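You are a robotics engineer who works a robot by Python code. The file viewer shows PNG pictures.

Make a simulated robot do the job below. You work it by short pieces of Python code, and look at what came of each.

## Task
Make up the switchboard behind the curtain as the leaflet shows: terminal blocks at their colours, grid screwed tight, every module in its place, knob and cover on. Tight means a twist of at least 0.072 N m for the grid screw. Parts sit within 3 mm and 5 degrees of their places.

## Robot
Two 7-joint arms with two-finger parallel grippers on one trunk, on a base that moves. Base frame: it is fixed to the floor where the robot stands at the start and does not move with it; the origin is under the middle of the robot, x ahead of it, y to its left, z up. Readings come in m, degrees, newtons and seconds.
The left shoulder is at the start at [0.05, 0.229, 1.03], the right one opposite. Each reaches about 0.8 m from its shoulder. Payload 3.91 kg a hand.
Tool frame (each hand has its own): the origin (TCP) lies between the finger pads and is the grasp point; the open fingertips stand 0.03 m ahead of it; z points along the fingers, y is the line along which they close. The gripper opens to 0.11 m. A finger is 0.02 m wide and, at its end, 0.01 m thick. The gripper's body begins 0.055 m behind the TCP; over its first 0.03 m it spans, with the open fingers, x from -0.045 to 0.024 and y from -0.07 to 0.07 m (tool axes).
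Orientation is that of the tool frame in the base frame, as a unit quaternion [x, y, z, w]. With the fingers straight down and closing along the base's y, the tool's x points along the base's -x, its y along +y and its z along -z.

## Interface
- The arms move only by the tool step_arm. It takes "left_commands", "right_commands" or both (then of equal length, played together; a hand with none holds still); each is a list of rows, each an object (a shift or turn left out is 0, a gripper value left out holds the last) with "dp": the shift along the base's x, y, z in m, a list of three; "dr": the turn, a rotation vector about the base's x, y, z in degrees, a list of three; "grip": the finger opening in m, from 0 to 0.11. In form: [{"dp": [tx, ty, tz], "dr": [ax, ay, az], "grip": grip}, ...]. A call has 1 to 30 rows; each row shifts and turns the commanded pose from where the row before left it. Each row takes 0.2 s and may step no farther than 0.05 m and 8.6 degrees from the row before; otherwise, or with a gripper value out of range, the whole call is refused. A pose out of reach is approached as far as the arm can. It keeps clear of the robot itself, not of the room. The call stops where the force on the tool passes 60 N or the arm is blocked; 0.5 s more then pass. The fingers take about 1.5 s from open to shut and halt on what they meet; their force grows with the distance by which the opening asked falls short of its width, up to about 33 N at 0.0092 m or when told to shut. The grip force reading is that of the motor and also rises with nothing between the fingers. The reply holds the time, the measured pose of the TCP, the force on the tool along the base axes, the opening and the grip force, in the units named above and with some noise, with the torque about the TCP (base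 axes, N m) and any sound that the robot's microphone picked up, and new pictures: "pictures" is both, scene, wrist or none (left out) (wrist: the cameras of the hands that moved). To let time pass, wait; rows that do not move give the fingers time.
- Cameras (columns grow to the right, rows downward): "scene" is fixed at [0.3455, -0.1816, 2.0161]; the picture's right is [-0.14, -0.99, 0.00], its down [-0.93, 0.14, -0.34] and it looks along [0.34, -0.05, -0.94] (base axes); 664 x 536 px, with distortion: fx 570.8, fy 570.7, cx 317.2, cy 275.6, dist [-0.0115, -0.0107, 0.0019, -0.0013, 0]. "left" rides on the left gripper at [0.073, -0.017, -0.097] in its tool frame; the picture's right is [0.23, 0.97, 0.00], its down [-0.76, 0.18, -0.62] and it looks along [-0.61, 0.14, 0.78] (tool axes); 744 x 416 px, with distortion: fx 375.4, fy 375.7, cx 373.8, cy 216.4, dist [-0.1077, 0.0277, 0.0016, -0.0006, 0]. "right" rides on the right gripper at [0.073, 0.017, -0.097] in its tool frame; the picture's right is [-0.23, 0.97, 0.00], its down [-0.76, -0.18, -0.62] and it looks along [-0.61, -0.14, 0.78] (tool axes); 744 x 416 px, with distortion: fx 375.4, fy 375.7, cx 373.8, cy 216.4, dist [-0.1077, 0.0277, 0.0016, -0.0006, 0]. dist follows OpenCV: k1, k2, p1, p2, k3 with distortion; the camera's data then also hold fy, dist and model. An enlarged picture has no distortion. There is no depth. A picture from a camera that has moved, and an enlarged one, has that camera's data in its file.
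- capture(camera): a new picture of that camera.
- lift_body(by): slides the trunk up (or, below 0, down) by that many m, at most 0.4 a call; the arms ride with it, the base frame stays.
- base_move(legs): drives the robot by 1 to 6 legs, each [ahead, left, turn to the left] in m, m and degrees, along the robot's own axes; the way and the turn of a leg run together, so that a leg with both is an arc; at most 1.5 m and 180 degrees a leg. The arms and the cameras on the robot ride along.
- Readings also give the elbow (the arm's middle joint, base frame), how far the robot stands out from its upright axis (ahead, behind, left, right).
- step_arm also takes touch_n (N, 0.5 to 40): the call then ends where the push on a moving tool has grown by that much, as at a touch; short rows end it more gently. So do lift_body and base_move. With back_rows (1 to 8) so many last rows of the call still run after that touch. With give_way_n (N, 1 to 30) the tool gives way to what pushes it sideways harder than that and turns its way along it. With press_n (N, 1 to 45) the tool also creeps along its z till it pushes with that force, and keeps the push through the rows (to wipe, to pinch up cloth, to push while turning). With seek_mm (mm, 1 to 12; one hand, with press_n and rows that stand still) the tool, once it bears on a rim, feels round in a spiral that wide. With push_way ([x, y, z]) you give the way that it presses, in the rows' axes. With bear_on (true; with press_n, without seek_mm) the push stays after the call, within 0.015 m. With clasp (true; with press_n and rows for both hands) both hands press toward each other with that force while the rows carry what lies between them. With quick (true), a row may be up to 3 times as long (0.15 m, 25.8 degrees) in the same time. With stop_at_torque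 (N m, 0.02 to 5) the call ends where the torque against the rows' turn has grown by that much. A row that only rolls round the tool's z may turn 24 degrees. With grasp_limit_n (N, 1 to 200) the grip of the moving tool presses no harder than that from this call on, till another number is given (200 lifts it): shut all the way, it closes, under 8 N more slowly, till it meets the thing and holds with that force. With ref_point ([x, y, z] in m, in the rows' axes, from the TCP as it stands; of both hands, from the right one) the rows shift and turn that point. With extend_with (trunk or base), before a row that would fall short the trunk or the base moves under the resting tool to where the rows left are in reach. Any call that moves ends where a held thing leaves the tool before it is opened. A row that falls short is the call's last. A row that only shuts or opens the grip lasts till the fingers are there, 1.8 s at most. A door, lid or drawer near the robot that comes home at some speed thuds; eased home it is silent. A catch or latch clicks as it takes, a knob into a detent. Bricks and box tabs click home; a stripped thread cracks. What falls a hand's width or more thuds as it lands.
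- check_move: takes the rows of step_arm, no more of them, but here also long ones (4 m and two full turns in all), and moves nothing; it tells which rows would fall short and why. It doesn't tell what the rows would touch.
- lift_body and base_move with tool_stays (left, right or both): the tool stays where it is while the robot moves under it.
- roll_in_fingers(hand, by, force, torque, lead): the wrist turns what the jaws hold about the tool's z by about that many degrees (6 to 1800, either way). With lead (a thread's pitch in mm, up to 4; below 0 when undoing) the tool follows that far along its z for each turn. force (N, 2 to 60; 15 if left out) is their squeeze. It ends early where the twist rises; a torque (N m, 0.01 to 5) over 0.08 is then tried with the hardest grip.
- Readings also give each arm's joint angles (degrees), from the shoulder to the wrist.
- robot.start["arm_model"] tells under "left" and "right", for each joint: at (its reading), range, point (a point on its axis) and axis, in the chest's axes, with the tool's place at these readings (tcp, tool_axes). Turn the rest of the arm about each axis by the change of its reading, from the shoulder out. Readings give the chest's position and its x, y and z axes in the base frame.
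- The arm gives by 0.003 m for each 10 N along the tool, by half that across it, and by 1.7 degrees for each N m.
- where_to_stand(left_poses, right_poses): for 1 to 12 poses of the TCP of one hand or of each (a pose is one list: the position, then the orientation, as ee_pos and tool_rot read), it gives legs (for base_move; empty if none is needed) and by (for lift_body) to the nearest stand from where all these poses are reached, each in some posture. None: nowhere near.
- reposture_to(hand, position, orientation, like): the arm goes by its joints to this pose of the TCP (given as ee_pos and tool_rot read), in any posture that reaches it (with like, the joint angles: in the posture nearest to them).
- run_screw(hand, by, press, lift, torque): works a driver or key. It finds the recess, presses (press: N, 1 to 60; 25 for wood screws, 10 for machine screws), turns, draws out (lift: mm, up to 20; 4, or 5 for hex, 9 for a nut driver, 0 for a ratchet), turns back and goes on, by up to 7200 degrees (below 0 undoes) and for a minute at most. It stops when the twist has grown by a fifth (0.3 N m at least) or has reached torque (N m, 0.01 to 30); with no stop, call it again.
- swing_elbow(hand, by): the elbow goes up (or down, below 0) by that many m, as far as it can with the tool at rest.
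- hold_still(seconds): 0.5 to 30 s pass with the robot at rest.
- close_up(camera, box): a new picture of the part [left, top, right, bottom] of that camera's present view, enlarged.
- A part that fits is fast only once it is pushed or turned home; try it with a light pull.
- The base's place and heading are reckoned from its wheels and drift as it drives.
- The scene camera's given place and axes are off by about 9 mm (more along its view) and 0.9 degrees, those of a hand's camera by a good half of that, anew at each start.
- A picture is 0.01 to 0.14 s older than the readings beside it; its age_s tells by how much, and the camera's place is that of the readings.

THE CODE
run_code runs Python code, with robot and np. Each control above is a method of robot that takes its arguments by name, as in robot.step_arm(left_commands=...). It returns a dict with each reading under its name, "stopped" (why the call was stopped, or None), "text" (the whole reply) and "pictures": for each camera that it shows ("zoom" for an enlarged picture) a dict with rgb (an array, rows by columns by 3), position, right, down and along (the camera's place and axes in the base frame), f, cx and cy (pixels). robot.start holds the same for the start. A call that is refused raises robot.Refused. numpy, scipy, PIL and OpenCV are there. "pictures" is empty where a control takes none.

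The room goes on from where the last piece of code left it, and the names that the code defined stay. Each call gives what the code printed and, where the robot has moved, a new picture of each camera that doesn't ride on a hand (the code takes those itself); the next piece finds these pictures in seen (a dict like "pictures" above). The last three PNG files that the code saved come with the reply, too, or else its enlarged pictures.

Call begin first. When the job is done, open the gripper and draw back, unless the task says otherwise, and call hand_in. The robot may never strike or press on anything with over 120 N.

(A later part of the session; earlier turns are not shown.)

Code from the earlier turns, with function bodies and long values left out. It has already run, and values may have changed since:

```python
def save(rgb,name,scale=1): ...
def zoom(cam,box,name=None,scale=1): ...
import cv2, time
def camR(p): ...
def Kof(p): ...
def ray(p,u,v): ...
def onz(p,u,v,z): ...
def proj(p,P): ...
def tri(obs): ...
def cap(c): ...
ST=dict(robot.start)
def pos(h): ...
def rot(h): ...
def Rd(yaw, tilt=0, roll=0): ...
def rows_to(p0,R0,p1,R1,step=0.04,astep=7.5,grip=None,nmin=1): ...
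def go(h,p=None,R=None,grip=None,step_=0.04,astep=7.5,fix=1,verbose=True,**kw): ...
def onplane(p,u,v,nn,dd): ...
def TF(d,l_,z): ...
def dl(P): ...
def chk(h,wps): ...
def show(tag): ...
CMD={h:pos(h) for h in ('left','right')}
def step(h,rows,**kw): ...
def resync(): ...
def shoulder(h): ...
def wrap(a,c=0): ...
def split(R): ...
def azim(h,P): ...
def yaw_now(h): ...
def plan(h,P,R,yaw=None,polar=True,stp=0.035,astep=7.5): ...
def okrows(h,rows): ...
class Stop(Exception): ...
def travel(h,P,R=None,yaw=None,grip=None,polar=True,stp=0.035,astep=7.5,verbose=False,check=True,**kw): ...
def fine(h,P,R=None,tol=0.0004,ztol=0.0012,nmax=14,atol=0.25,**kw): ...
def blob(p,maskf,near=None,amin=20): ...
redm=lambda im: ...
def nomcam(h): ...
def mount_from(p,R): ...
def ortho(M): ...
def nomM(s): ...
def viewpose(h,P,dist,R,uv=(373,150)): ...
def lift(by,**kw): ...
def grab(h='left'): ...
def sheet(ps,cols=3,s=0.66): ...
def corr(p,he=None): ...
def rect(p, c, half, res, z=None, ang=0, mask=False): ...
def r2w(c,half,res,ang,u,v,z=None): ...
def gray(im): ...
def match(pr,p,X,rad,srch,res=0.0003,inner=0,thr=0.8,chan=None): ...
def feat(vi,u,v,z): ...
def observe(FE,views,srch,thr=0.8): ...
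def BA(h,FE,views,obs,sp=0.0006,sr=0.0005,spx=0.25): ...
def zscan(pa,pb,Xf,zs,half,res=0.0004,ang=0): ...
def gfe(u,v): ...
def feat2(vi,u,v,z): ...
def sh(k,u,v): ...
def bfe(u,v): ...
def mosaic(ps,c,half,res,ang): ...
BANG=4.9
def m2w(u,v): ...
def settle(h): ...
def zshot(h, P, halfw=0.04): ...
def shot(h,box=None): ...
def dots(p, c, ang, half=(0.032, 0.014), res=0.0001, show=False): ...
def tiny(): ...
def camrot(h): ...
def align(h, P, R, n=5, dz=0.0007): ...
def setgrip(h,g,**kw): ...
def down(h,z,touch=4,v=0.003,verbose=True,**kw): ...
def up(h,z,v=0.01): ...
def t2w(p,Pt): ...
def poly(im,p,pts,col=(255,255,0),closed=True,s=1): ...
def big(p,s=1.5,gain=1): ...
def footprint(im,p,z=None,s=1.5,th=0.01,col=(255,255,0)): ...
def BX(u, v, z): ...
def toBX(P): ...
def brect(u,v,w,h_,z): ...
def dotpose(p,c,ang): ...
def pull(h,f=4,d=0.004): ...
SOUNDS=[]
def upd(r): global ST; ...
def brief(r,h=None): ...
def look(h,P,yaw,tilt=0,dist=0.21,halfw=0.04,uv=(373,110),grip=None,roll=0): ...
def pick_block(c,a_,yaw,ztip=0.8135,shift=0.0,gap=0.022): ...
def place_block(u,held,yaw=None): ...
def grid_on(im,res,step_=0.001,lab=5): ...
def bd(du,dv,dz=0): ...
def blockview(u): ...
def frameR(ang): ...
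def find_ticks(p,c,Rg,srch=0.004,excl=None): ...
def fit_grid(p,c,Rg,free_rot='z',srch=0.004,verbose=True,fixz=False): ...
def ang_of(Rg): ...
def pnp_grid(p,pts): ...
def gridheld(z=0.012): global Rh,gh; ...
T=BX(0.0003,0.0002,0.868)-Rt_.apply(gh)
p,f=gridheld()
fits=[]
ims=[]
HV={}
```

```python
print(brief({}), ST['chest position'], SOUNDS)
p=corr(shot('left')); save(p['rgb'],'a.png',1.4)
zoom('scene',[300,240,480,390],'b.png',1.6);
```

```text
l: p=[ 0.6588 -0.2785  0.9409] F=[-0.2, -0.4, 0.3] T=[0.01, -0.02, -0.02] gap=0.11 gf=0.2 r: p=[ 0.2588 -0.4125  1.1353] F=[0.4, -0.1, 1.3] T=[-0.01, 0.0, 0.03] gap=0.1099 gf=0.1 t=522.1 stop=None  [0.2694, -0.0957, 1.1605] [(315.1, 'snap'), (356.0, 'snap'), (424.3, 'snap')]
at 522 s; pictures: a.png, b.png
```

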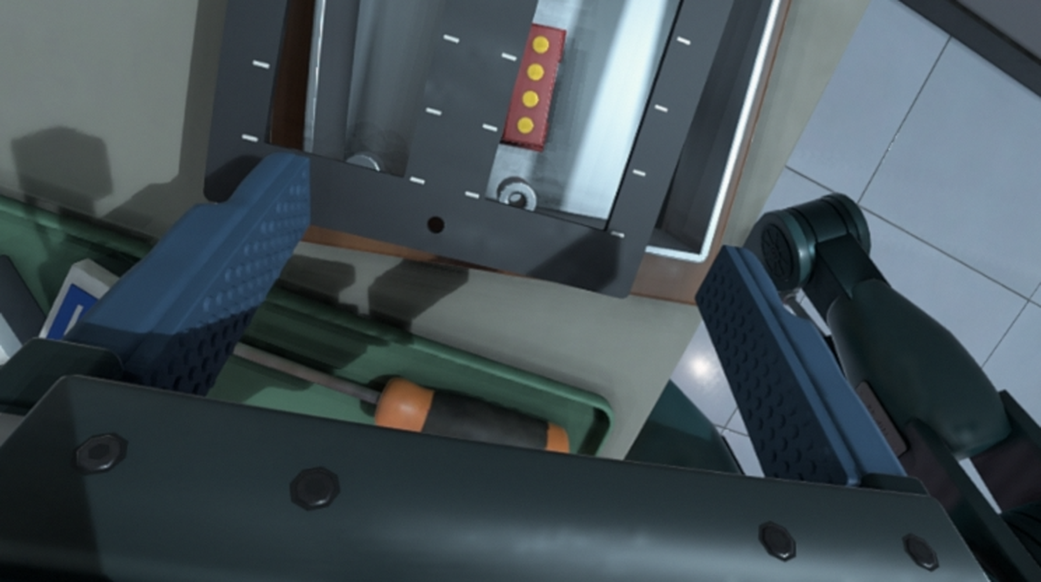

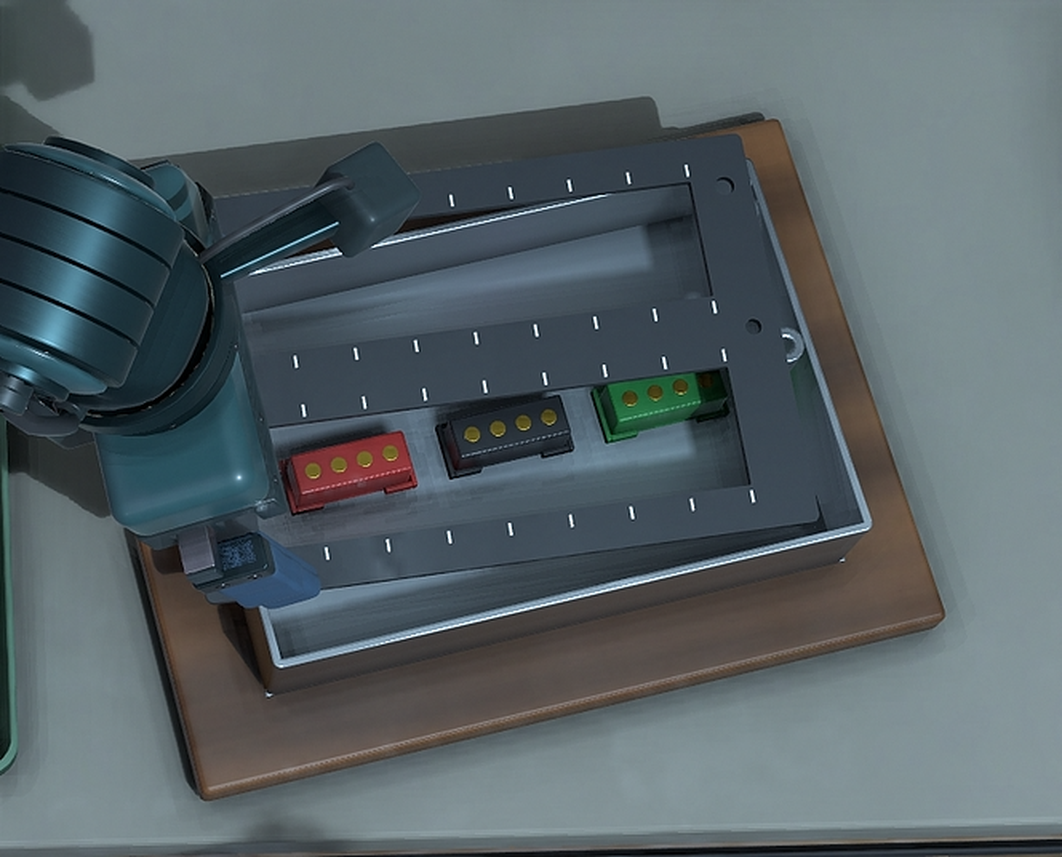

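```python
def lift(by,stays=None):
    # the arms ride with the trunk: keep the working hand where it is
    r=upd(robot.lift_body(by=by,tool_stays=stays or 'left')); resync(); print('lift',ST['chest position'],pos('left'),pos('right'),r['stopped']); return r
_travel=travel
def travel(h,P,R=None,low=False,**kw):
    # refuse long sideways moves that start or end with the fingertips low
    P=np.array(P,float); dxy=np.hypot(*(P-pos(h))[:2])
    if not low and dxy>0.03:
        def need(Q):
            b=toBX(Q); return 0.912 if (abs(b[0])<0.19 and abs(b[1])<0.15) else 0.878
        for t in np.linspace(0,1,21):
            Q=pos(h)*(1-t)+P*t
            if Q[2]<need(Q)-0.002: raise Stop(f'path too low at {Q}')
    return _travel(h,P,R,**kw)
res=[]
for yaw,tilt,off in ((5,0,-0.01),(50,-10,0),(5,-15,0)):
    R=Rd(yaw,tilt); travel('left',viewpose('left',BX(-0.015,off,0.86),0.25,R,uv=(373,140)),R,yaw=yaw); settle('left')
    q=corr(shot('left')); res.append(q)
save(sheet(res[:2],2,1.0),'a.png')
save(np.hstack([rect(res[0],BX(-0.015,0,0.8384),(0.13,0.1),0.0004,ang=BANG),rect(res[2],BX(-0.015,0,0.873),(0.13,0.1),0.0004,ang=BANG)]),'b.png')
```

```text
at 531 s; pictures: scene, a.png, b.png
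```

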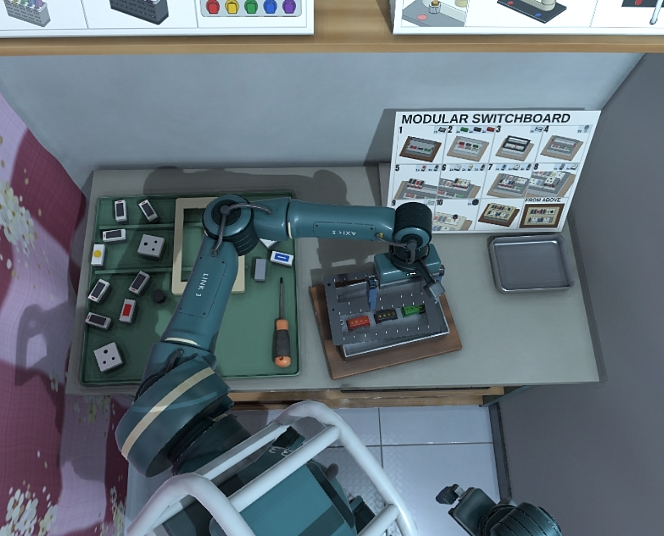

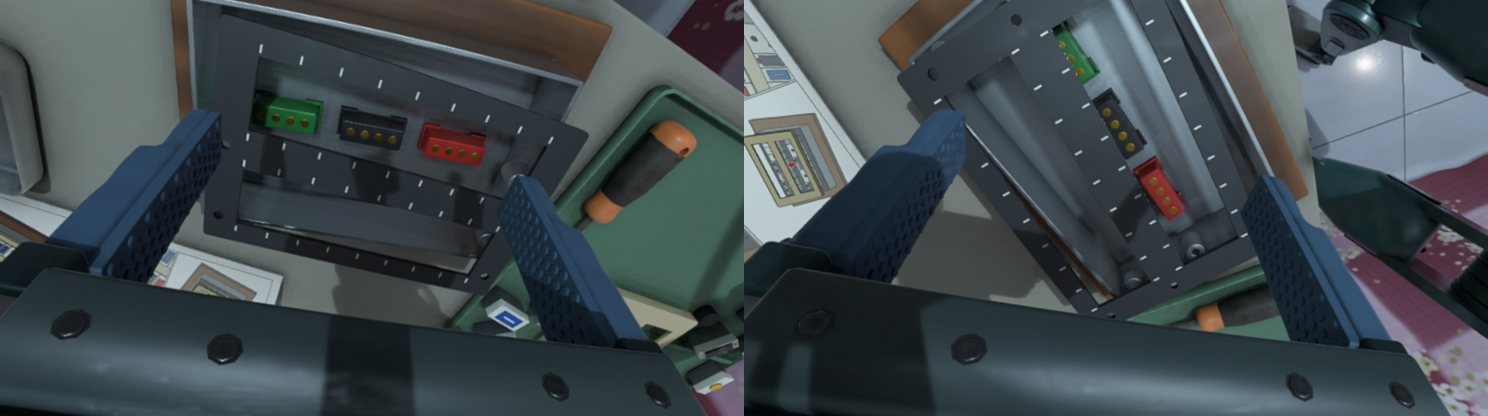

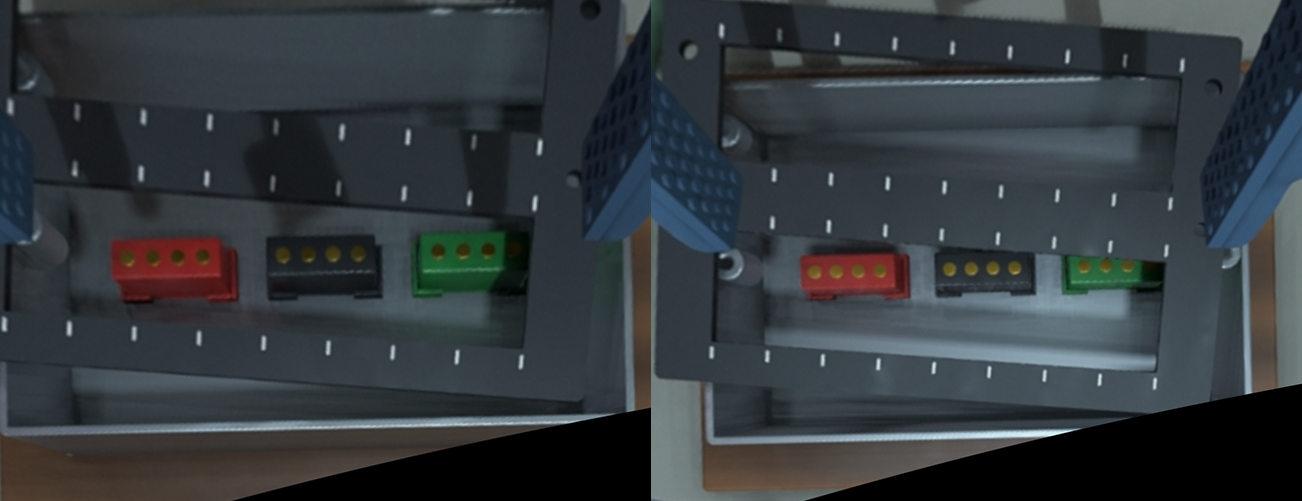

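```python
fs=[]
c0=BX(-0.0284,0.0154,0.874)
for q in res[::-1]:
    f=fit_grid(q,c0,frameR(0.9) if not fs else fs[-1][1],'all'); fs.append(f); c0=f[0]; print(f[0],ang_of(f[1]),f[1].apply([0,0,1]))
gc2=np.mean([f[0] for f in fs],0); Rg2=fs[0][1]
BC=BX(-0.017,-0.0018,0.865); BANG=6.2
R=Rg2*frameR(0).inv()*Rd(90)
travel('left',gc2-R.apply([0,0,0.08]),R,yaw=90,grip=0.04); setgrip('left',0.04)
print(align('left',gc2-R.apply([0,0,0.045]),R,n=4))
p=corr(shot('left')); f=fit_grid(p,gc2,Rg2,'all'); print(f[0],ang_of(f[1]),f[1].apply([0,0,1]))
im=big(p,1.3); footprint(im,p,gc2[2],s=1.3); save(im,'a.png')
```

```text
ticks 34 rms px 0.129
[ 0.685  -0.3801  0.8741] 0.8492664977099147 [-0.0683 -0.0087  0.9976]
ticks 34 rms px 0.121
[ 0.6844 -0.3792  0.8739] 0.7450882462004557 [-0.0683 -0.0099  0.9976]
ticks 35 rms px 0.188
[ 0.6844 -0.3795  0.8741] 0.7796511513685057 [-0.0673 -0.0074  0.9977]
(array([0.544 , 1.0357, 0.3563]), array([ 0.3143, -0.1237,  0.2906]))
ticks 24 rms px 0.14
[ 0.6852 -0.3792  0.8742] 0.8578646098194972 [-0.0678 -0.007   0.9977]
at 539 s; pictures: scene, a.png
```

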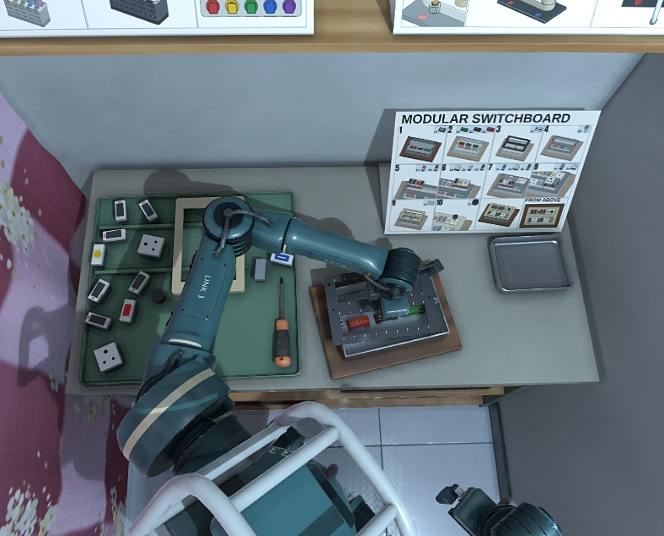

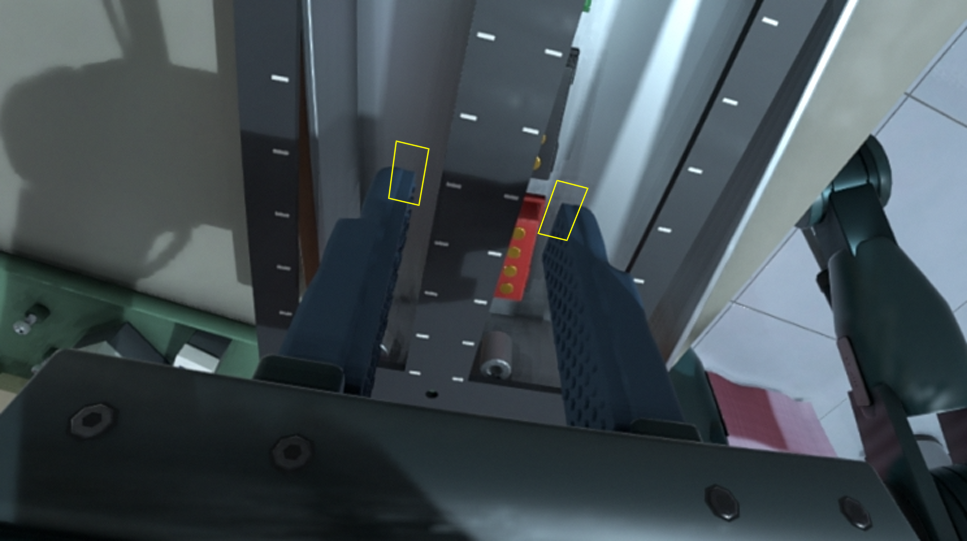

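```python
gc2=(gc2+f[0])/2; Rg2=f[1]; R=Rg2*frameR(0).inv()*Rd(90)
r=travel('left',gc2-R.apply([0,0,0.013]),R,polar=False,stp=0.003,touch_n=3,verbose=True)
r=setgrip('left',0.0,grasp_limit_n=200); print(brief(r,'left'))
gh=np.array([0,0,0.013]); Rh=Rd(90).inv()*frameR(0); gridheld()
up('left',0.92,v=0.004); gridheld()
R=Rd(BANG+90); travel('left',BX(-0.01,0.028,0.925),R,yaw=96,stp=0.008); 
out=[]
for k in range(5):
    step('left',[{'dp':[0,0,0.001*(1 if k%2 else -1)]}]*2+[{}])
    p=zshot('left',BX(0,0,0.8384),0.075); row=[]
    for u in (-0.062,0,0.062):
        c,a_=dotpose(p,BX(u,0,0.8384),BANG)
        if c is not None:
            c=onz(p,*proj(p,c)[0],0.8384); row.append(np.r_[toBX(c)[:2]*1000-[u*1000,0],a_-90])
    print(np.array(row).ravel()); out.append(row)
save(p['rgb'],'a.png',1.3)
```

```text
l: p=[ 0.6845 -0.3815  0.887 ] F=[-0.2, -0.2, 0.1] T=[0.0, -0.02, 0.0] gap=0.0403 gf=0.1 t=541.3 stop=None  err=2.1
l: p=[ 0.6845 -0.3815  0.887 ] F=[0.5, -0.1, -0.5] T=[-0.03, -0.01, 0.0] gap=0.026 gf=32.9 t=542.6 stop=None 
held [-0.1884 -0.078  12.8032] [-0.2437  0.0172 -0.0979] 22 0.38 0.026
held [-0.1882 -0.0829 12.8004] [-0.2569  0.019  -0.0884] 21 0.39 0.026
[]
[]
[]
[]
[]
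at 549 s; pictures: scene, a.png
```

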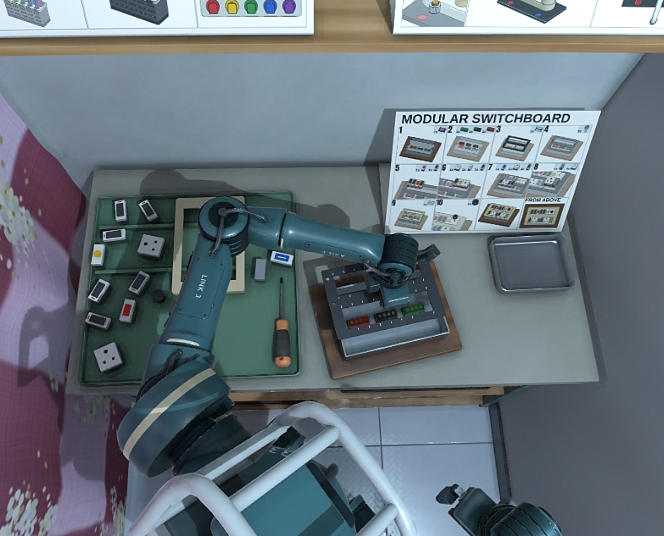

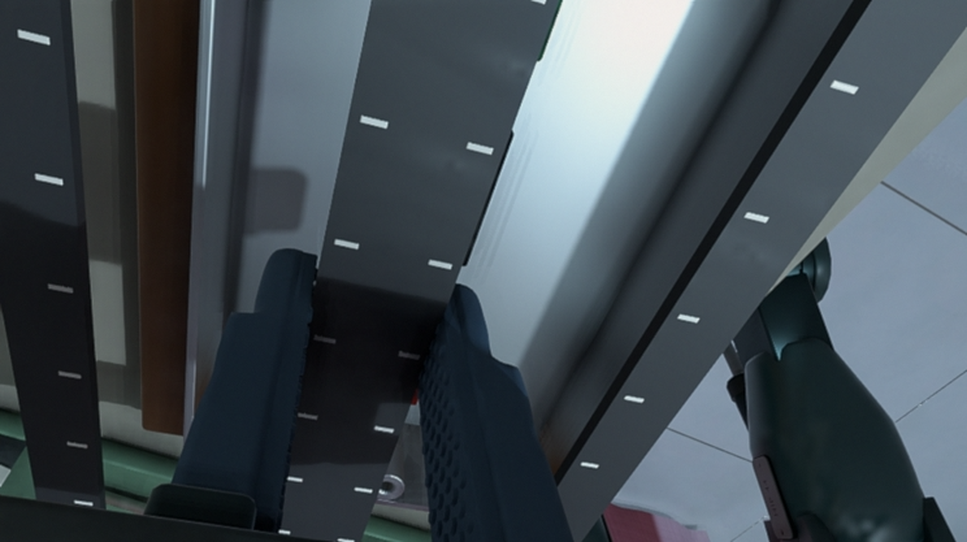

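```python
travel('left',BX(0.04,-0.042,0.925),R,yaw=96,stp=0.01); 
out=[]
for k in range(6):
    step('left',[{'dp':[0,0,0.001*(1 if k%2 else -1)]}]*2+[{}])
    p=zshot('left',BX(0.02,0,0.8384),0.075); row=[]
    for u in (-0.062,0,0.062):
        c,a_=dotpose(p,BX(u,0,0.8384),BANG)
        if c is not None:
            c=onz(p,*proj(p,c)[0],0.8384); row.append(np.r_[u,toBX(c)[:2]*1000-[u*1000,0],a_-90])
    print(np.array(row).ravel()); out.append(row)
save(p['rgb'],'a.png',1.0)
```

```text
[ 0.     -0.7314  1.6272  5.7336  0.062  -0.3093  1.4858  6.2762]
[ 0.     -0.9621  1.0096  5.1491  0.062  -0.4038  0.8596  6.3424]
[0.     0.1341 0.9035 5.4721 0.062  0.2539 0.8053 6.3235]
[ 0.     -0.8029  0.3025  5.5114  0.062  -0.5601  0.196   6.3398]
[0.     0.3898 1.7836 5.3335 0.062  0.2717 1.5277 6.257 ]
[ 0.     -0.4832  0.5811  5.2539  0.062  -0.4279  0.3708  6.2451]
at 556 s; pictures: scene, a.png
```

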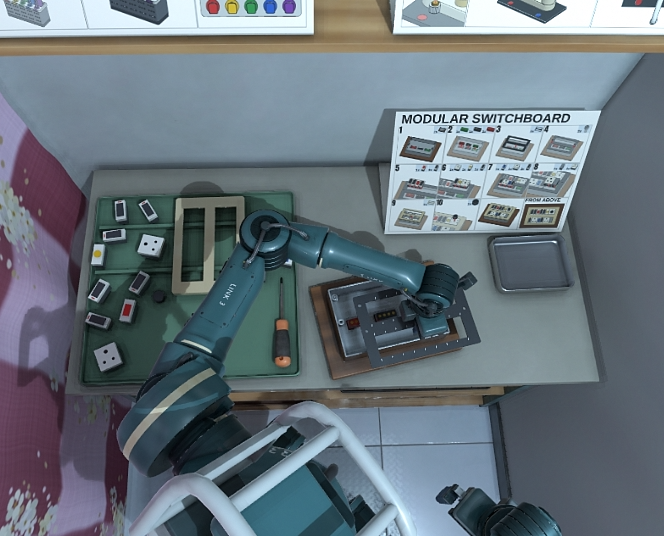

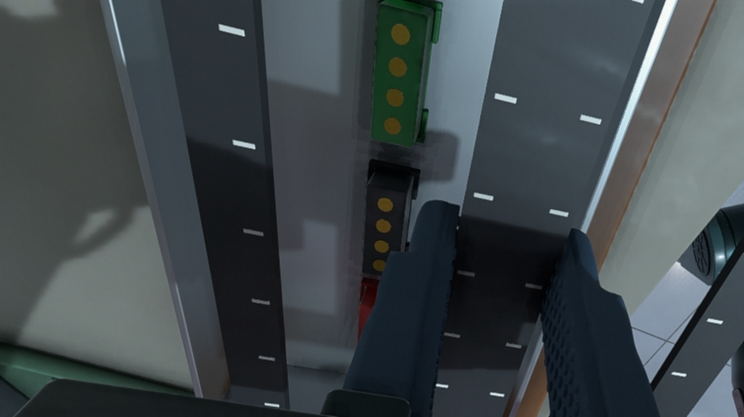

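```python
BC=BX(-0.00025,0.00085,0.865); BANG=6.18; print(BC)
Rt_=frameR(BANG)*Rh.inv(); T=BX(0.0003,0.0003,0.869)-Rt_.apply(gh); print(T)
travel('left',[T[0],T[1],0.925],Rt_,stp=0.01,polar=False)
travel('left',T+[0,0,0.02],Rt_,stp=0.005,polar=False)
print(align('left',T+[0,0,0.012],Rt_,n=6))
r=down('left',T[2]-0.003,touch=5,v=0.001)
p,f=gridheld(); print(toBX(f[0])*1000,ang_of(f[1]),f[1].apply([0,0,1]))
if f[0][2]<0.8705:
    setgrip('left',0.04); up('left',0.92,v=0.006); up('left',0.96,v=0.02)
zoom('scene',[315,255,460,370],'b.png',1.0);
```

```text
[ 0.6697 -0.3924  0.865 ]
[ 0.6699 -0.3929  0.8818]
(array([ 0.3082, -0.1428,  0.2315]), array([ 0.0055, -0.1046,  0.469 ]))
l: p=[ 0.6697 -0.3948  0.8835] F=[-1.2, 0.6, -0.4] T=[-0.01, -0.06, 0.15] gap=0.026 gf=33.0 t=567.5 stop=stopped in row 16 (left hand): the force on the tool changed by as much as  
held [-0.1793 -0.0673 12.775 ] [-0.2314 -0.0242 -0.0081] 22 0.54 0.026
[  1.8304   0.0022 870.0489] 6.187674250665996 [ 0.0004 -0.0019  1.    ]
at 571 s; pictures: scene, b.png
```

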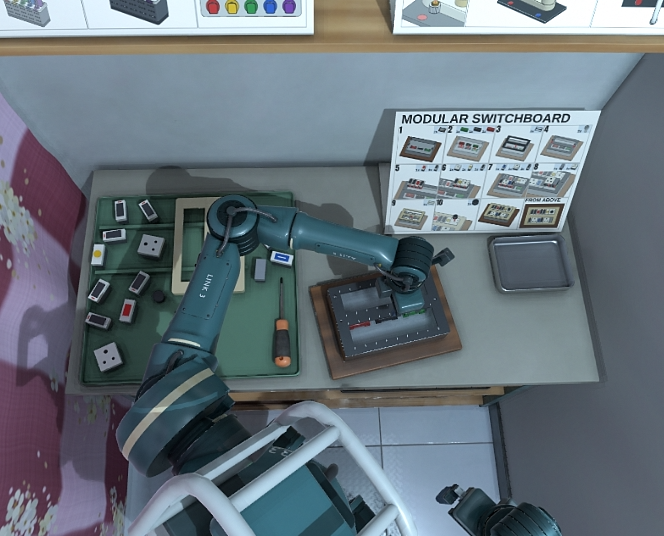

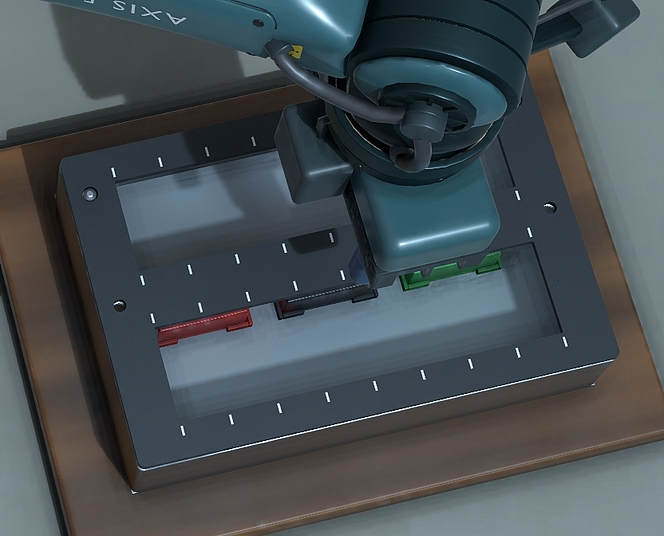

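```python
print(pos('left'))
fits=[]; ims=[]; HV={}
for nm,(u,v),yaw in [('l',(-0.103,0),95),('pl',(-0.103,0.055),50),('pr',(0.103,0.055),5),('r',(0.103,0),-40)]:
    p=look('left',BX(u,v,0.868),yaw,tilt=-19,dist=0.2,halfw=0.012,uv=(373,110),grip=0.11); HV[nm]=p
    q=corr(shot('left')); f=fit_grid(q,BX(0,0,0.869),frameR(BANG),'z')
    if f: fits.append(f); print(toBX(f[0])*1000,ang_of(f[1]),toBX(p['position']))
    ims.append(grid_on(np.clip(rect(p,BX(u,v,0.869),0.008,0.00005,ang=BANG)*1.3,0,255),0.00005))
for yaw in (5,95,185):
    R=Rd(yaw,-15); travel('left',viewpose('left',BX(0,0,0.868),0.22,R,uv=(373,140)),R,yaw=yaw)
    for k in range(2):
        step('left',[{'dp':[0,0,0.001*(1 if k%2 else -1)]}]*2+[{}])
        q=corr(shot('left')); f=fit_grid(q,BX(0,0,0.869),frameR(BANG),'all',verbose=False); fits.append(f); print(toBX(f[0])*1000,ang_of(f[1]),f[1].apply([0,0,1]),f[2:])
print(toBX(np.mean([f[0] for f in fits],0))*1000,np.mean([ang_of(f[1]) for f in fits]))
save(np.hstack(ims),'a.png')
```

```text
[ 0.6698 -0.3941  0.9606]
ticks 8 rms px 0.079
[  0.4619  -0.0301 869.744 ] 6.183954473824769 [-0.0937  0.0151  1.0609]
ticks 5 rms px 0.072
[  1.1442  -0.0803 869.6057] 6.2389863163940635 [-0.0853  0.0581  1.0606]
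ticks 24 rms px 0.162
[  0.5266  -0.1094 870.1436] 6.244355995256233 [0.1176 0.0436 1.0604]
Traceback (most recent call last):
  File "code74", line 5, in <module>
    p=look('left',BX(u,v,0.868),yaw,tilt=-19,dist=0.2,halfw=0.012,uv=(373,110),grip=0.11); HV[nm]=p
  File "code42", line 4, in look
    R=Rd(yaw,tilt,roll); travel(h,viewpose(h,P,dist,R,uv=uv),R,yaw=yaw,grip=grip); settle(h); return zshot(h,P,halfw)
                         ~~~~~~^^^^^^^^^^^^^^^^^^^^^^^^^^^^^^^^^^^^^^^^^^^^^^^^^^
  File "code69", line 15, in travel
    return _travel(h,P,R,**kw)
  File "code19", line 53, in travel
    if not ok: raise Stop('unreachable: '+t)
               ^^^^^^^^^^^^^^^^^^^^^^^^^^^^^
Stop: unreachable: left hand would fall short: row 5 (row 5: the arm is stretched; short by 0.006 m and 4.0 degrees; no clear posture reaches the last pose from here; it does with the base 0.1 m ahead and 0.0 to the left; it does with the tool turned by [-19.0, -23.0, 0.0] degrees about the base axes; with extend_with the robot looks for a place from which the rows are in reach)
at 578 s; pictures: scene, 902_zoom.png, 907_zoom.png, 912_zoom.png
```

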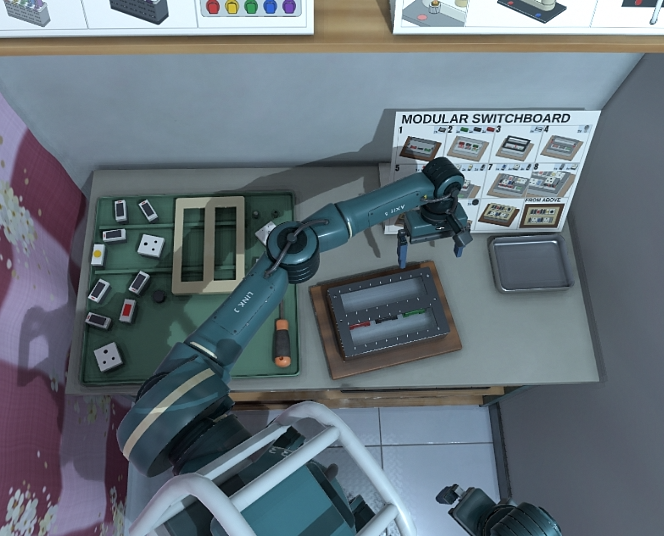

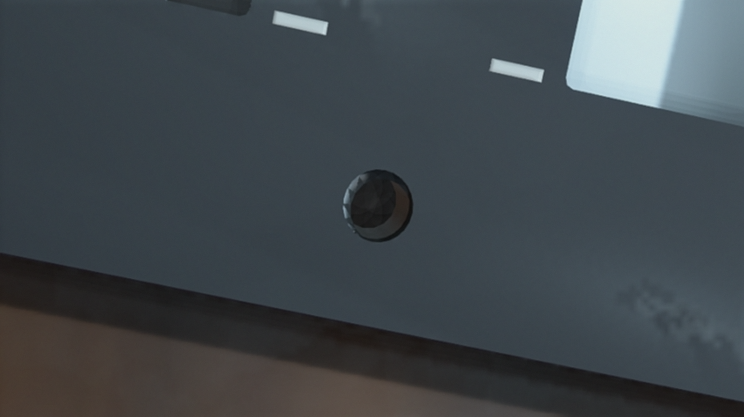

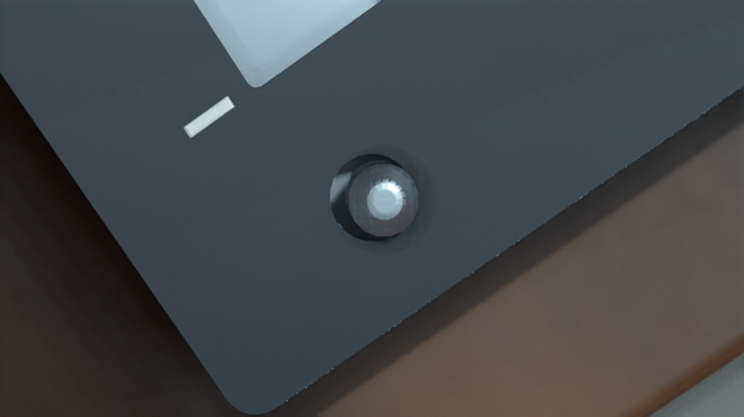

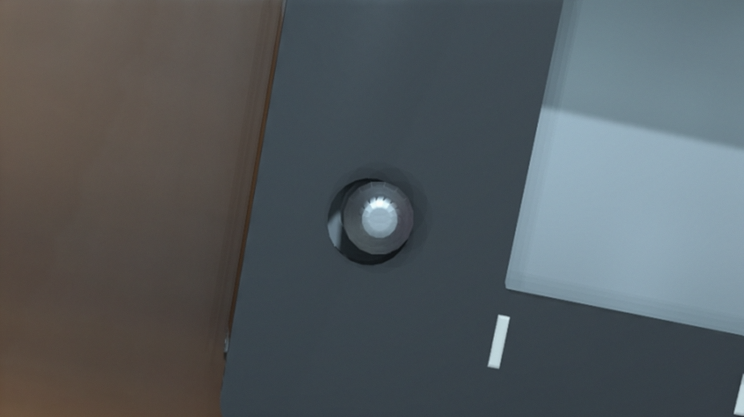

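```python
BC=np.array([*np.mean([f[0] for f in fits],0)[:2],0.865])-bd(0.0003,0); BANG=6.21; ZG=0.8697; print(BC)
s1=m2w(905,133); s2=m2w(828,135); s1[2]=s2[2]=0.826; sm=(s1+s2)/2
travel('left',TF(0.85,-0.15,0.96),Rd(20),yaw=20)
SV=[]
for yaw,tilt,dist in ((-7,30,0.2),(83,-19,0.2),(173,-19,0.2)):
    p=look('left',sm,yaw,tilt=tilt,dist=dist,halfw=0.018,uv=(373,110)); SV.append(p); print(pos('left'))
save(sheet(SV,1,1.0),'a.png')
```

```text
[ 0.6696 -0.3928  0.865 ]
[ 0.9058 -0.1484  0.9008]
[ 0.9538 -0.1294  0.9091]
[ 0.9252 -0.1517  0.9072]
at 590 s; pictures: scene, a.png
```

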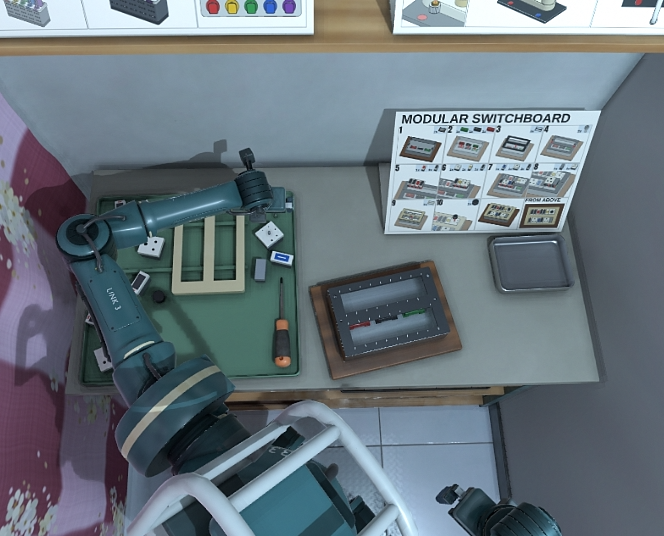

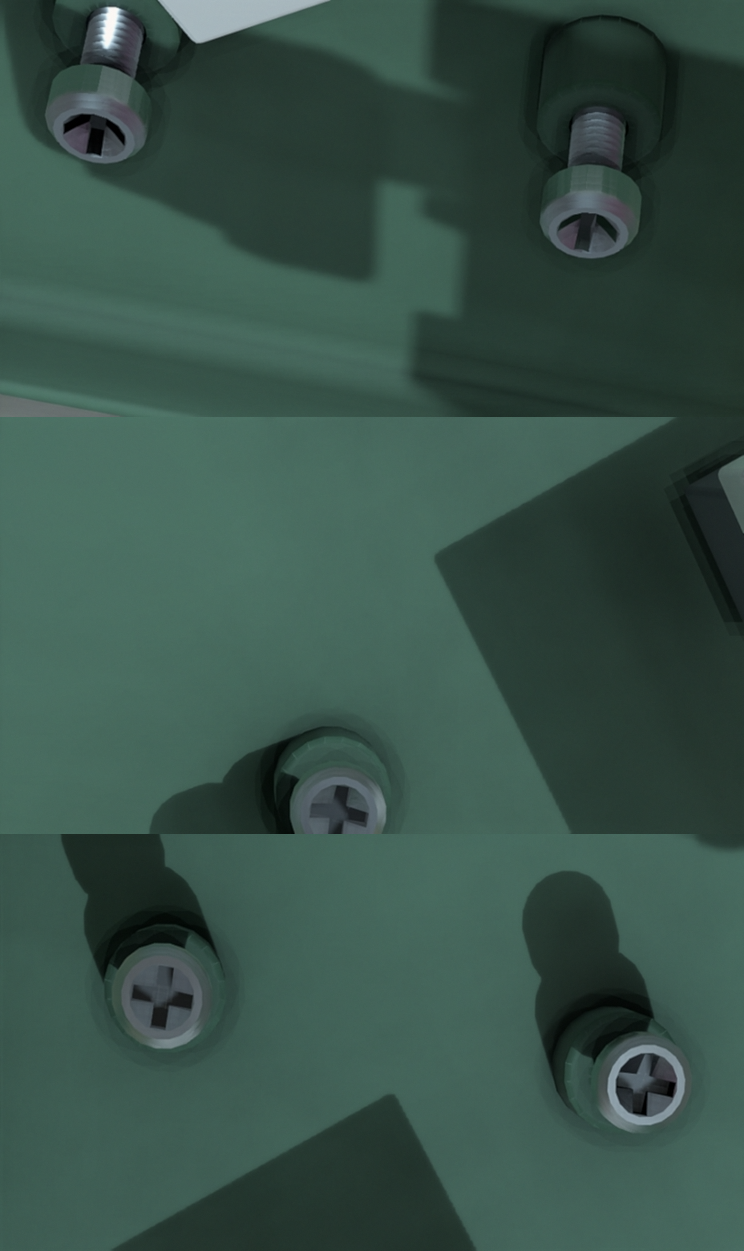

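```python
s1,e1=tri([(SV[0],94,134),(SV[2],646,250)]); s2,e2=tri([(SV[0],588,233),(SV[2],162,163),(SV[1],339,395)]); print(s1,e1,s2,e2)
p=SV[0]; d=np.dot(s2-p['position'],p['along']); print('mm/px',d/p['f']*1000,'head',99*d/p['f']*1000,'shank',56*d/p['f']*1000)
im=big(p,1.5,1.6)
for z,r_ in ((0,0.0035),(-0.001,0.0047),(-0.0055,0.0047),(-0.010,0.0025),(-0.015,0.0025),(0.804-s2[2],0.0062)):
    t=np.linspace(0,2*np.pi,40); poly(im,p,s2+np.c_[r_*np.cos(t),r_*np.sin(t),z+0*t],s=1.5)
save(im,'a.png')
```

```text
[ 0.9499 -0.1808  0.823 ] [0.0002, 0.0002] [ 0.9531 -0.1363  0.8234] [0.0008, 0.0005, 0.0011]
mm/px 0.09092764331912274 head 9.001836688593151 shank 5.091948025870875
at 590 s; pictures: a.png
```

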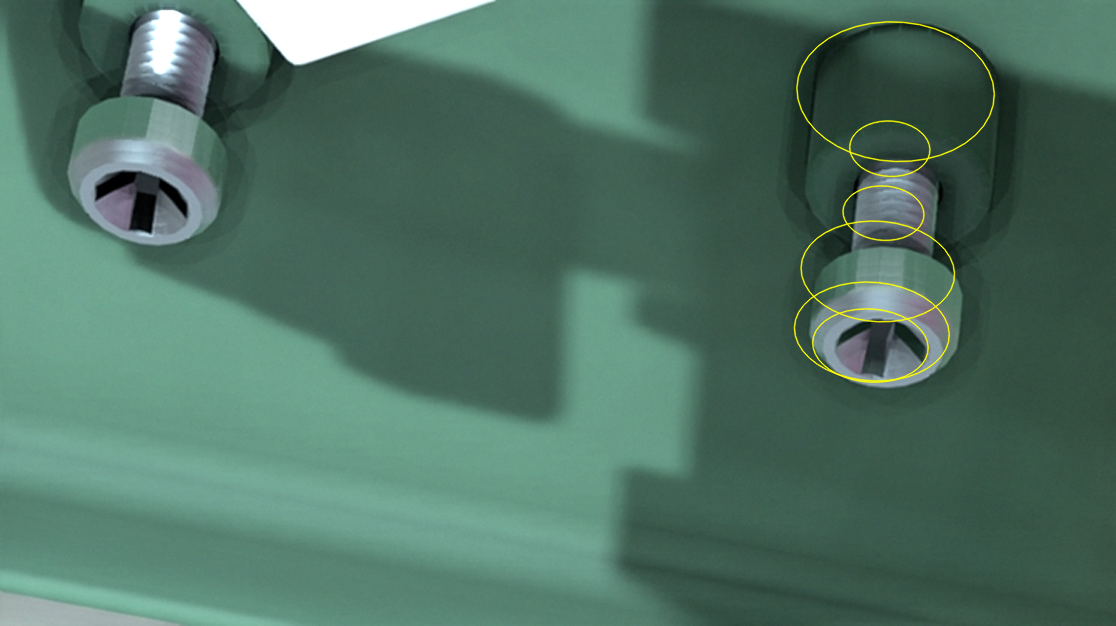

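```python
def headview(p,c,half=0.008,gain=1.6,ang=0):
    return grid_on(np.clip(rect(p,c,half,0.00005,ang=ang)*gain,0,255),0.00005)
R=Rd(-7)
travel('left',[s1[0],s1[1],0.89],R,yaw=-7,grip=0.016); setgrip('left',0.016)
print(align('left',[s1[0],s1[1],0.862],R,n=5))
p=zshot('left',s1,0.015); a1=headview(p,[s1[0],s1[1],0.8232]); print(p['tcpm']-s1)
r=down('left',0.8447,touch=3,v=0.002)
p=zshot('left',s1,0.015); a2=headview(p,[p['tcpm'][0],p['tcpm'][1],0.8232]); print(p['tcpm']-s1)
save(np.hstack([a1,a2]),'a.png'); save(p['rgb'],'b.png')
```

```text
(array([-0.1958,  0.7885, -0.1577]), array([ 0.0481, -0.0833, -0.167 ]))
[-0.0002  0.0008  0.0389]
l: p=[ 0.9482 -0.1803  0.8449] F=[0.4, -0.3, -0.6] T=[0.0, 0.02, -0.01] gap=0.0158 gf=0.2 t=603.4 stop=None 
[-0.0017  0.0012  0.022 ]
at 603 s; pictures: scene, a.png, b.png
```

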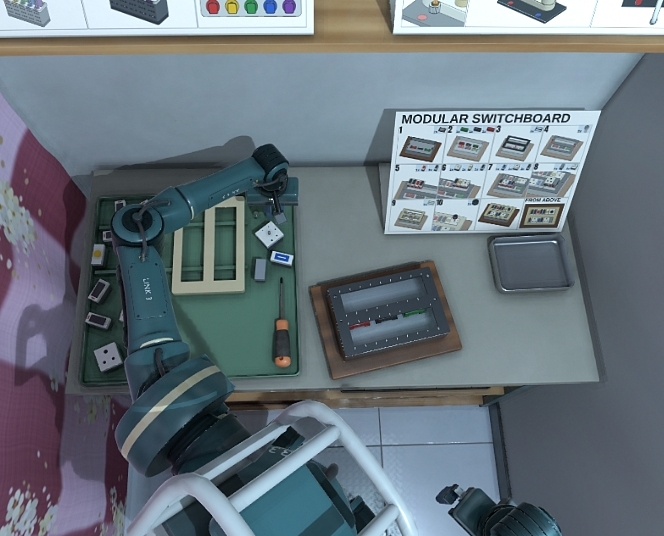

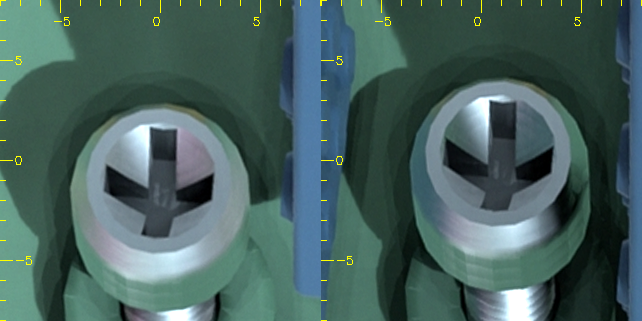

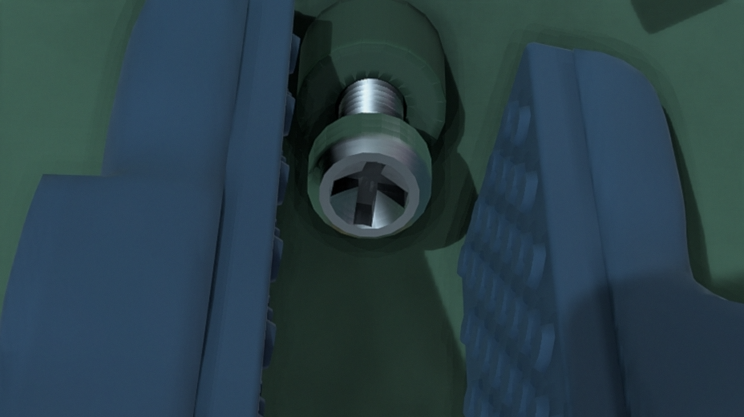

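```python
step('left',[{'dp':[0.0003,-0.00085,0]},{'dp':[0,0,0.0005]},{'dp':[0,0,-0.0005]},{}])
p=zshot('left',s1,0.015); a1=headview(p,[p['tcpm'][0],p['tcpm'][1],p['tcpm'][2]-0.0217])
r=setgrip('left',0.0,grasp_limit_n=15); print(brief(r,'left'))
p=zshot('left',s1,0.015); a2=headview(p,[p['tcpm'][0],p['tcpm'][1],p['tcpm'][2]-0.0217]); print(p['tcpm'])
up('left',0.862,v=0.002); up('left',0.89,v=0.006); settle('left'); print(brief({},'left'))
p=zshot('left',pos('left')-[0,0,0.03],0.015); a3=headview(p,[p['tcpm'][0],p['tcpm'][1],p['tcpm'][2]-0.0217])
save(np.hstack([a1,a2,a3]),'a.png'); save(p['rgb'],'b.png',1.3)
```

```text
l: p=[ 0.95   -0.1812  0.845 ] F=[-0.5, -0.8, -0.3] T=[0.0, 0.0, 0.01] gap=0.0081 gf=22.1 t=605.8 stop=None 
[ 0.9502 -0.1807  0.8448]
l: p=[ 0.9495 -0.1829  0.8904] F=[-0.1, 0.1, 0.5] T=[0.01, 0.04, 0.03] gap=0.0081 gf=21.5 t=609.9 stop=None
at 610 s; pictures: scene, a.png, b.png
```

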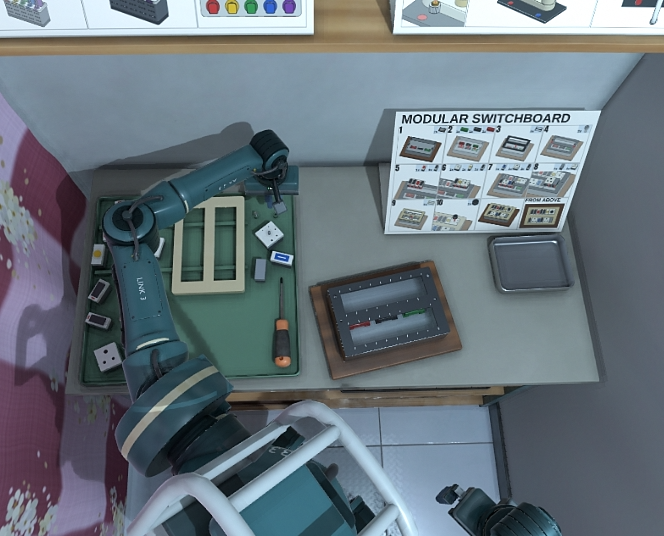

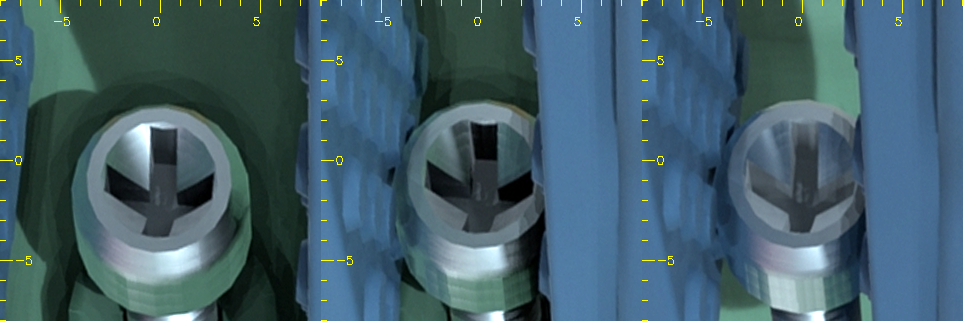

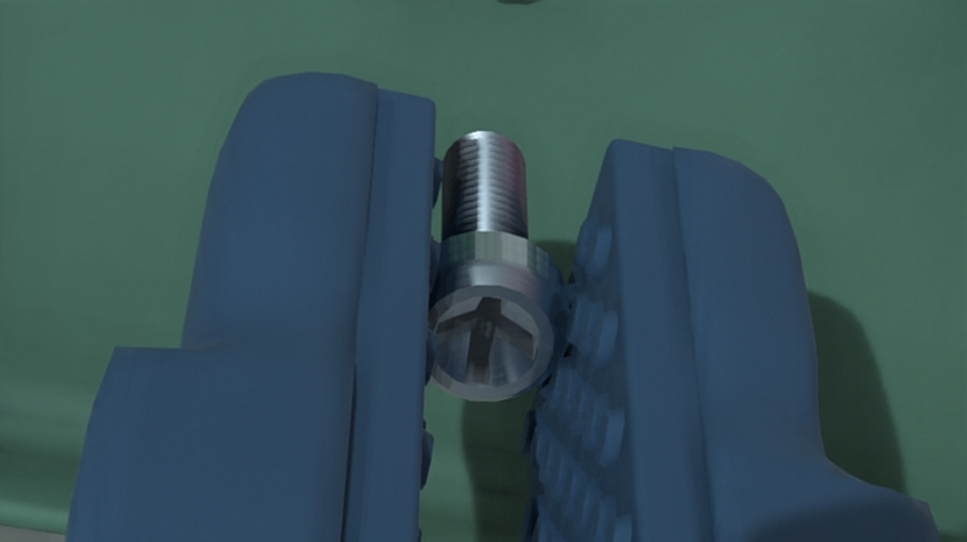

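```python
def circ(c,r_,n=48): t=np.linspace(0,2*np.pi,n); return np.array(c)+np.c_[r_*np.cos(t),r_*np.sin(t),0*t]
sx=np.array([0.00065,0,0])
im=big(p,1.3,1.2)
for z,r_ in ((0.0217,0.0036),(0.0254,0.0045),(0.0374,0.0025),(0.0394,0.0025),(0.0414,0.0025)): poly(im,p,t2w(p,circ(sx+[0,0,z],r_)),s=1.3)
save(im[50:450,300:700],'b.png')
up('left',0.94,v=0.02)
R=Rd(BANG+90); H=BX(0.1031,0,0); T=H-R.apply(sx)
travel('left',T+[0,0,0.94],R,yaw=96,stp=0.025)
travel('left',T+[0,0,0.92],R,yaw=96,stp=0.01)
print(align('left',T+[0,0,0.917],R,n=5))
def screwview(u):
    q=corr(shot('left')); f=fit_grid(q,BX(0,0,ZG),frameR(BANG),'z',verbose=False)
    zg=f[0][2]; ax=t2w(q,sx+[0,0,0.0394]); loc=f[1].inv().apply(ax-f[0]); print('tip in grid frame mm',loc*1000,f[2:])
    p=zshot('left',BX(u,0,ZG+0.004),0.015)
    for k in ('position','tcpm'): p[k]=q[k]
    c=f[0]+f[1].apply([u,0,0]); im=np.ascontiguousarray(np.clip(rect(p,c,0.008,0.00004,ang=BANG)*1.5,0,255).astype(np.uint8))
    cv2.circle(im,(200,200),75,(0,255,0),1); cv2.circle(im,(int(200+(loc[0]-u)/0.00004),int(200-loc[1]/0.00004)),62,(255,0,255),1)
    save(grid_on(im,0.00004),'a.png'); return loc
loc=screwview(0.1031)
```

```text
(array([-0.1068, -1.5117, -0.0217]), array([-0.318 ,  0.0891,  0.0855]))
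tip in grid frame mm [102.9262  -0.5129   8.5253] (10, np.float64(0.18619362852829846))
at 620 s; pictures: scene, b.png, a.png
```

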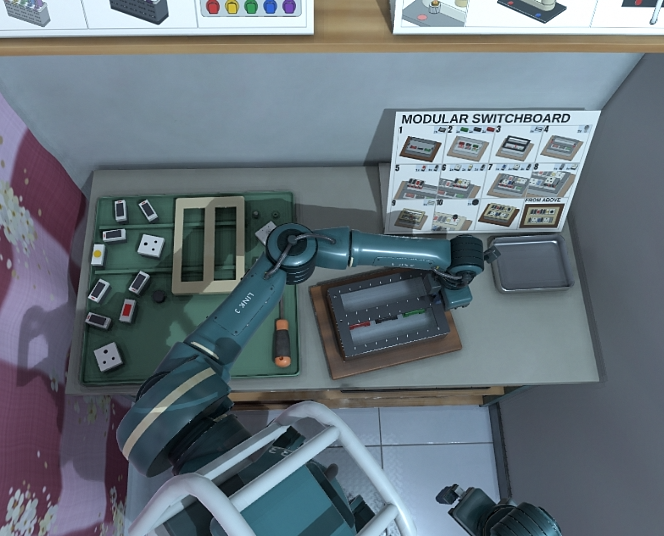

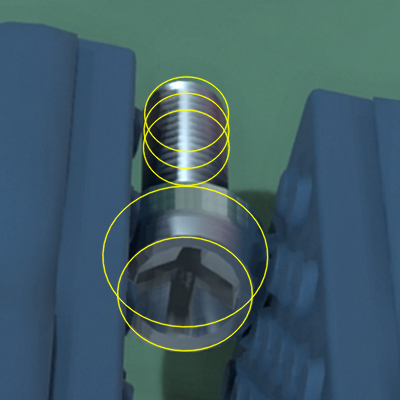

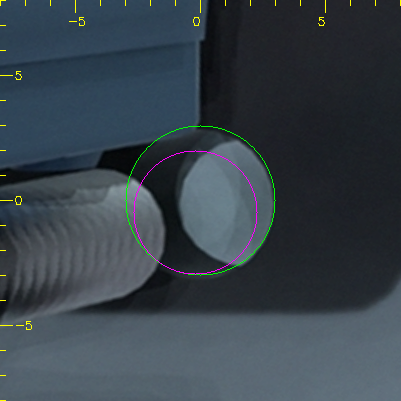

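```python
def in_grid(h,pt,excl=None):
    q=corr(shot(h)); f=fit_grid(q,BX(0,0,ZG),frameR(BANG),'z',verbose=False,srch=0.003)
    return f[1].inv().apply(t2w(q,pt)-f[0]),f,q
def servo(h,pt,u,v,hz,tol=0.0002,nmax=8,verbose=True):
    # bring tool point pt to (u,v) of the grid at height hz over its top
    for i in range(nmax):
        loc,f,q=in_grid(h,pt); e=np.array([u,v,hz])-loc
        if np.hypot(e[0],e[1])<tol and abs(e[2])<0.0008 and i>0: break
        d=f[1].apply(e*[0.8,0.8,0.9]); N=int(max(1,np.ceil(np.linalg.norm(d)/0.002)))
        r=step(h,[{'dp':(d/N).tolist()}]*N+[{'dp':[0,0,0.0005]},{'dp':[0,0,-0.0005]},{}])
    if verbose: print('servo',i,'err mm',(e*1000).round(2),'ticks',f[2],round(f[3],2))
    return e
tipS=sx+[0,0,0.041]
servo('left',tipS,0.1029,0,0.003)
r=down('left',CMD['left'][2]-0.012,touch=2.5,v=0.0008)
loc,f,q=in_grid('left',tipS); print(loc*1000)
p=zshot('left',BX(0.103,0,ZG+0.006),0.015); save(p['rgb'],'a.png')
```

```text
servo 7 err mm [ 0.44 -0.05  0.16] ticks 10 0.33
l: p=[ 0.6807 -0.4954  0.9005] F=[0.3, 0.2, -0.2] T=[0.02, 0.0, -0.03] gap=0.0081 gf=21.7 t=630.4 stop=None 
[102.6475  -0.5421  -9.6629]
at 630 s; pictures: scene, a.png
```

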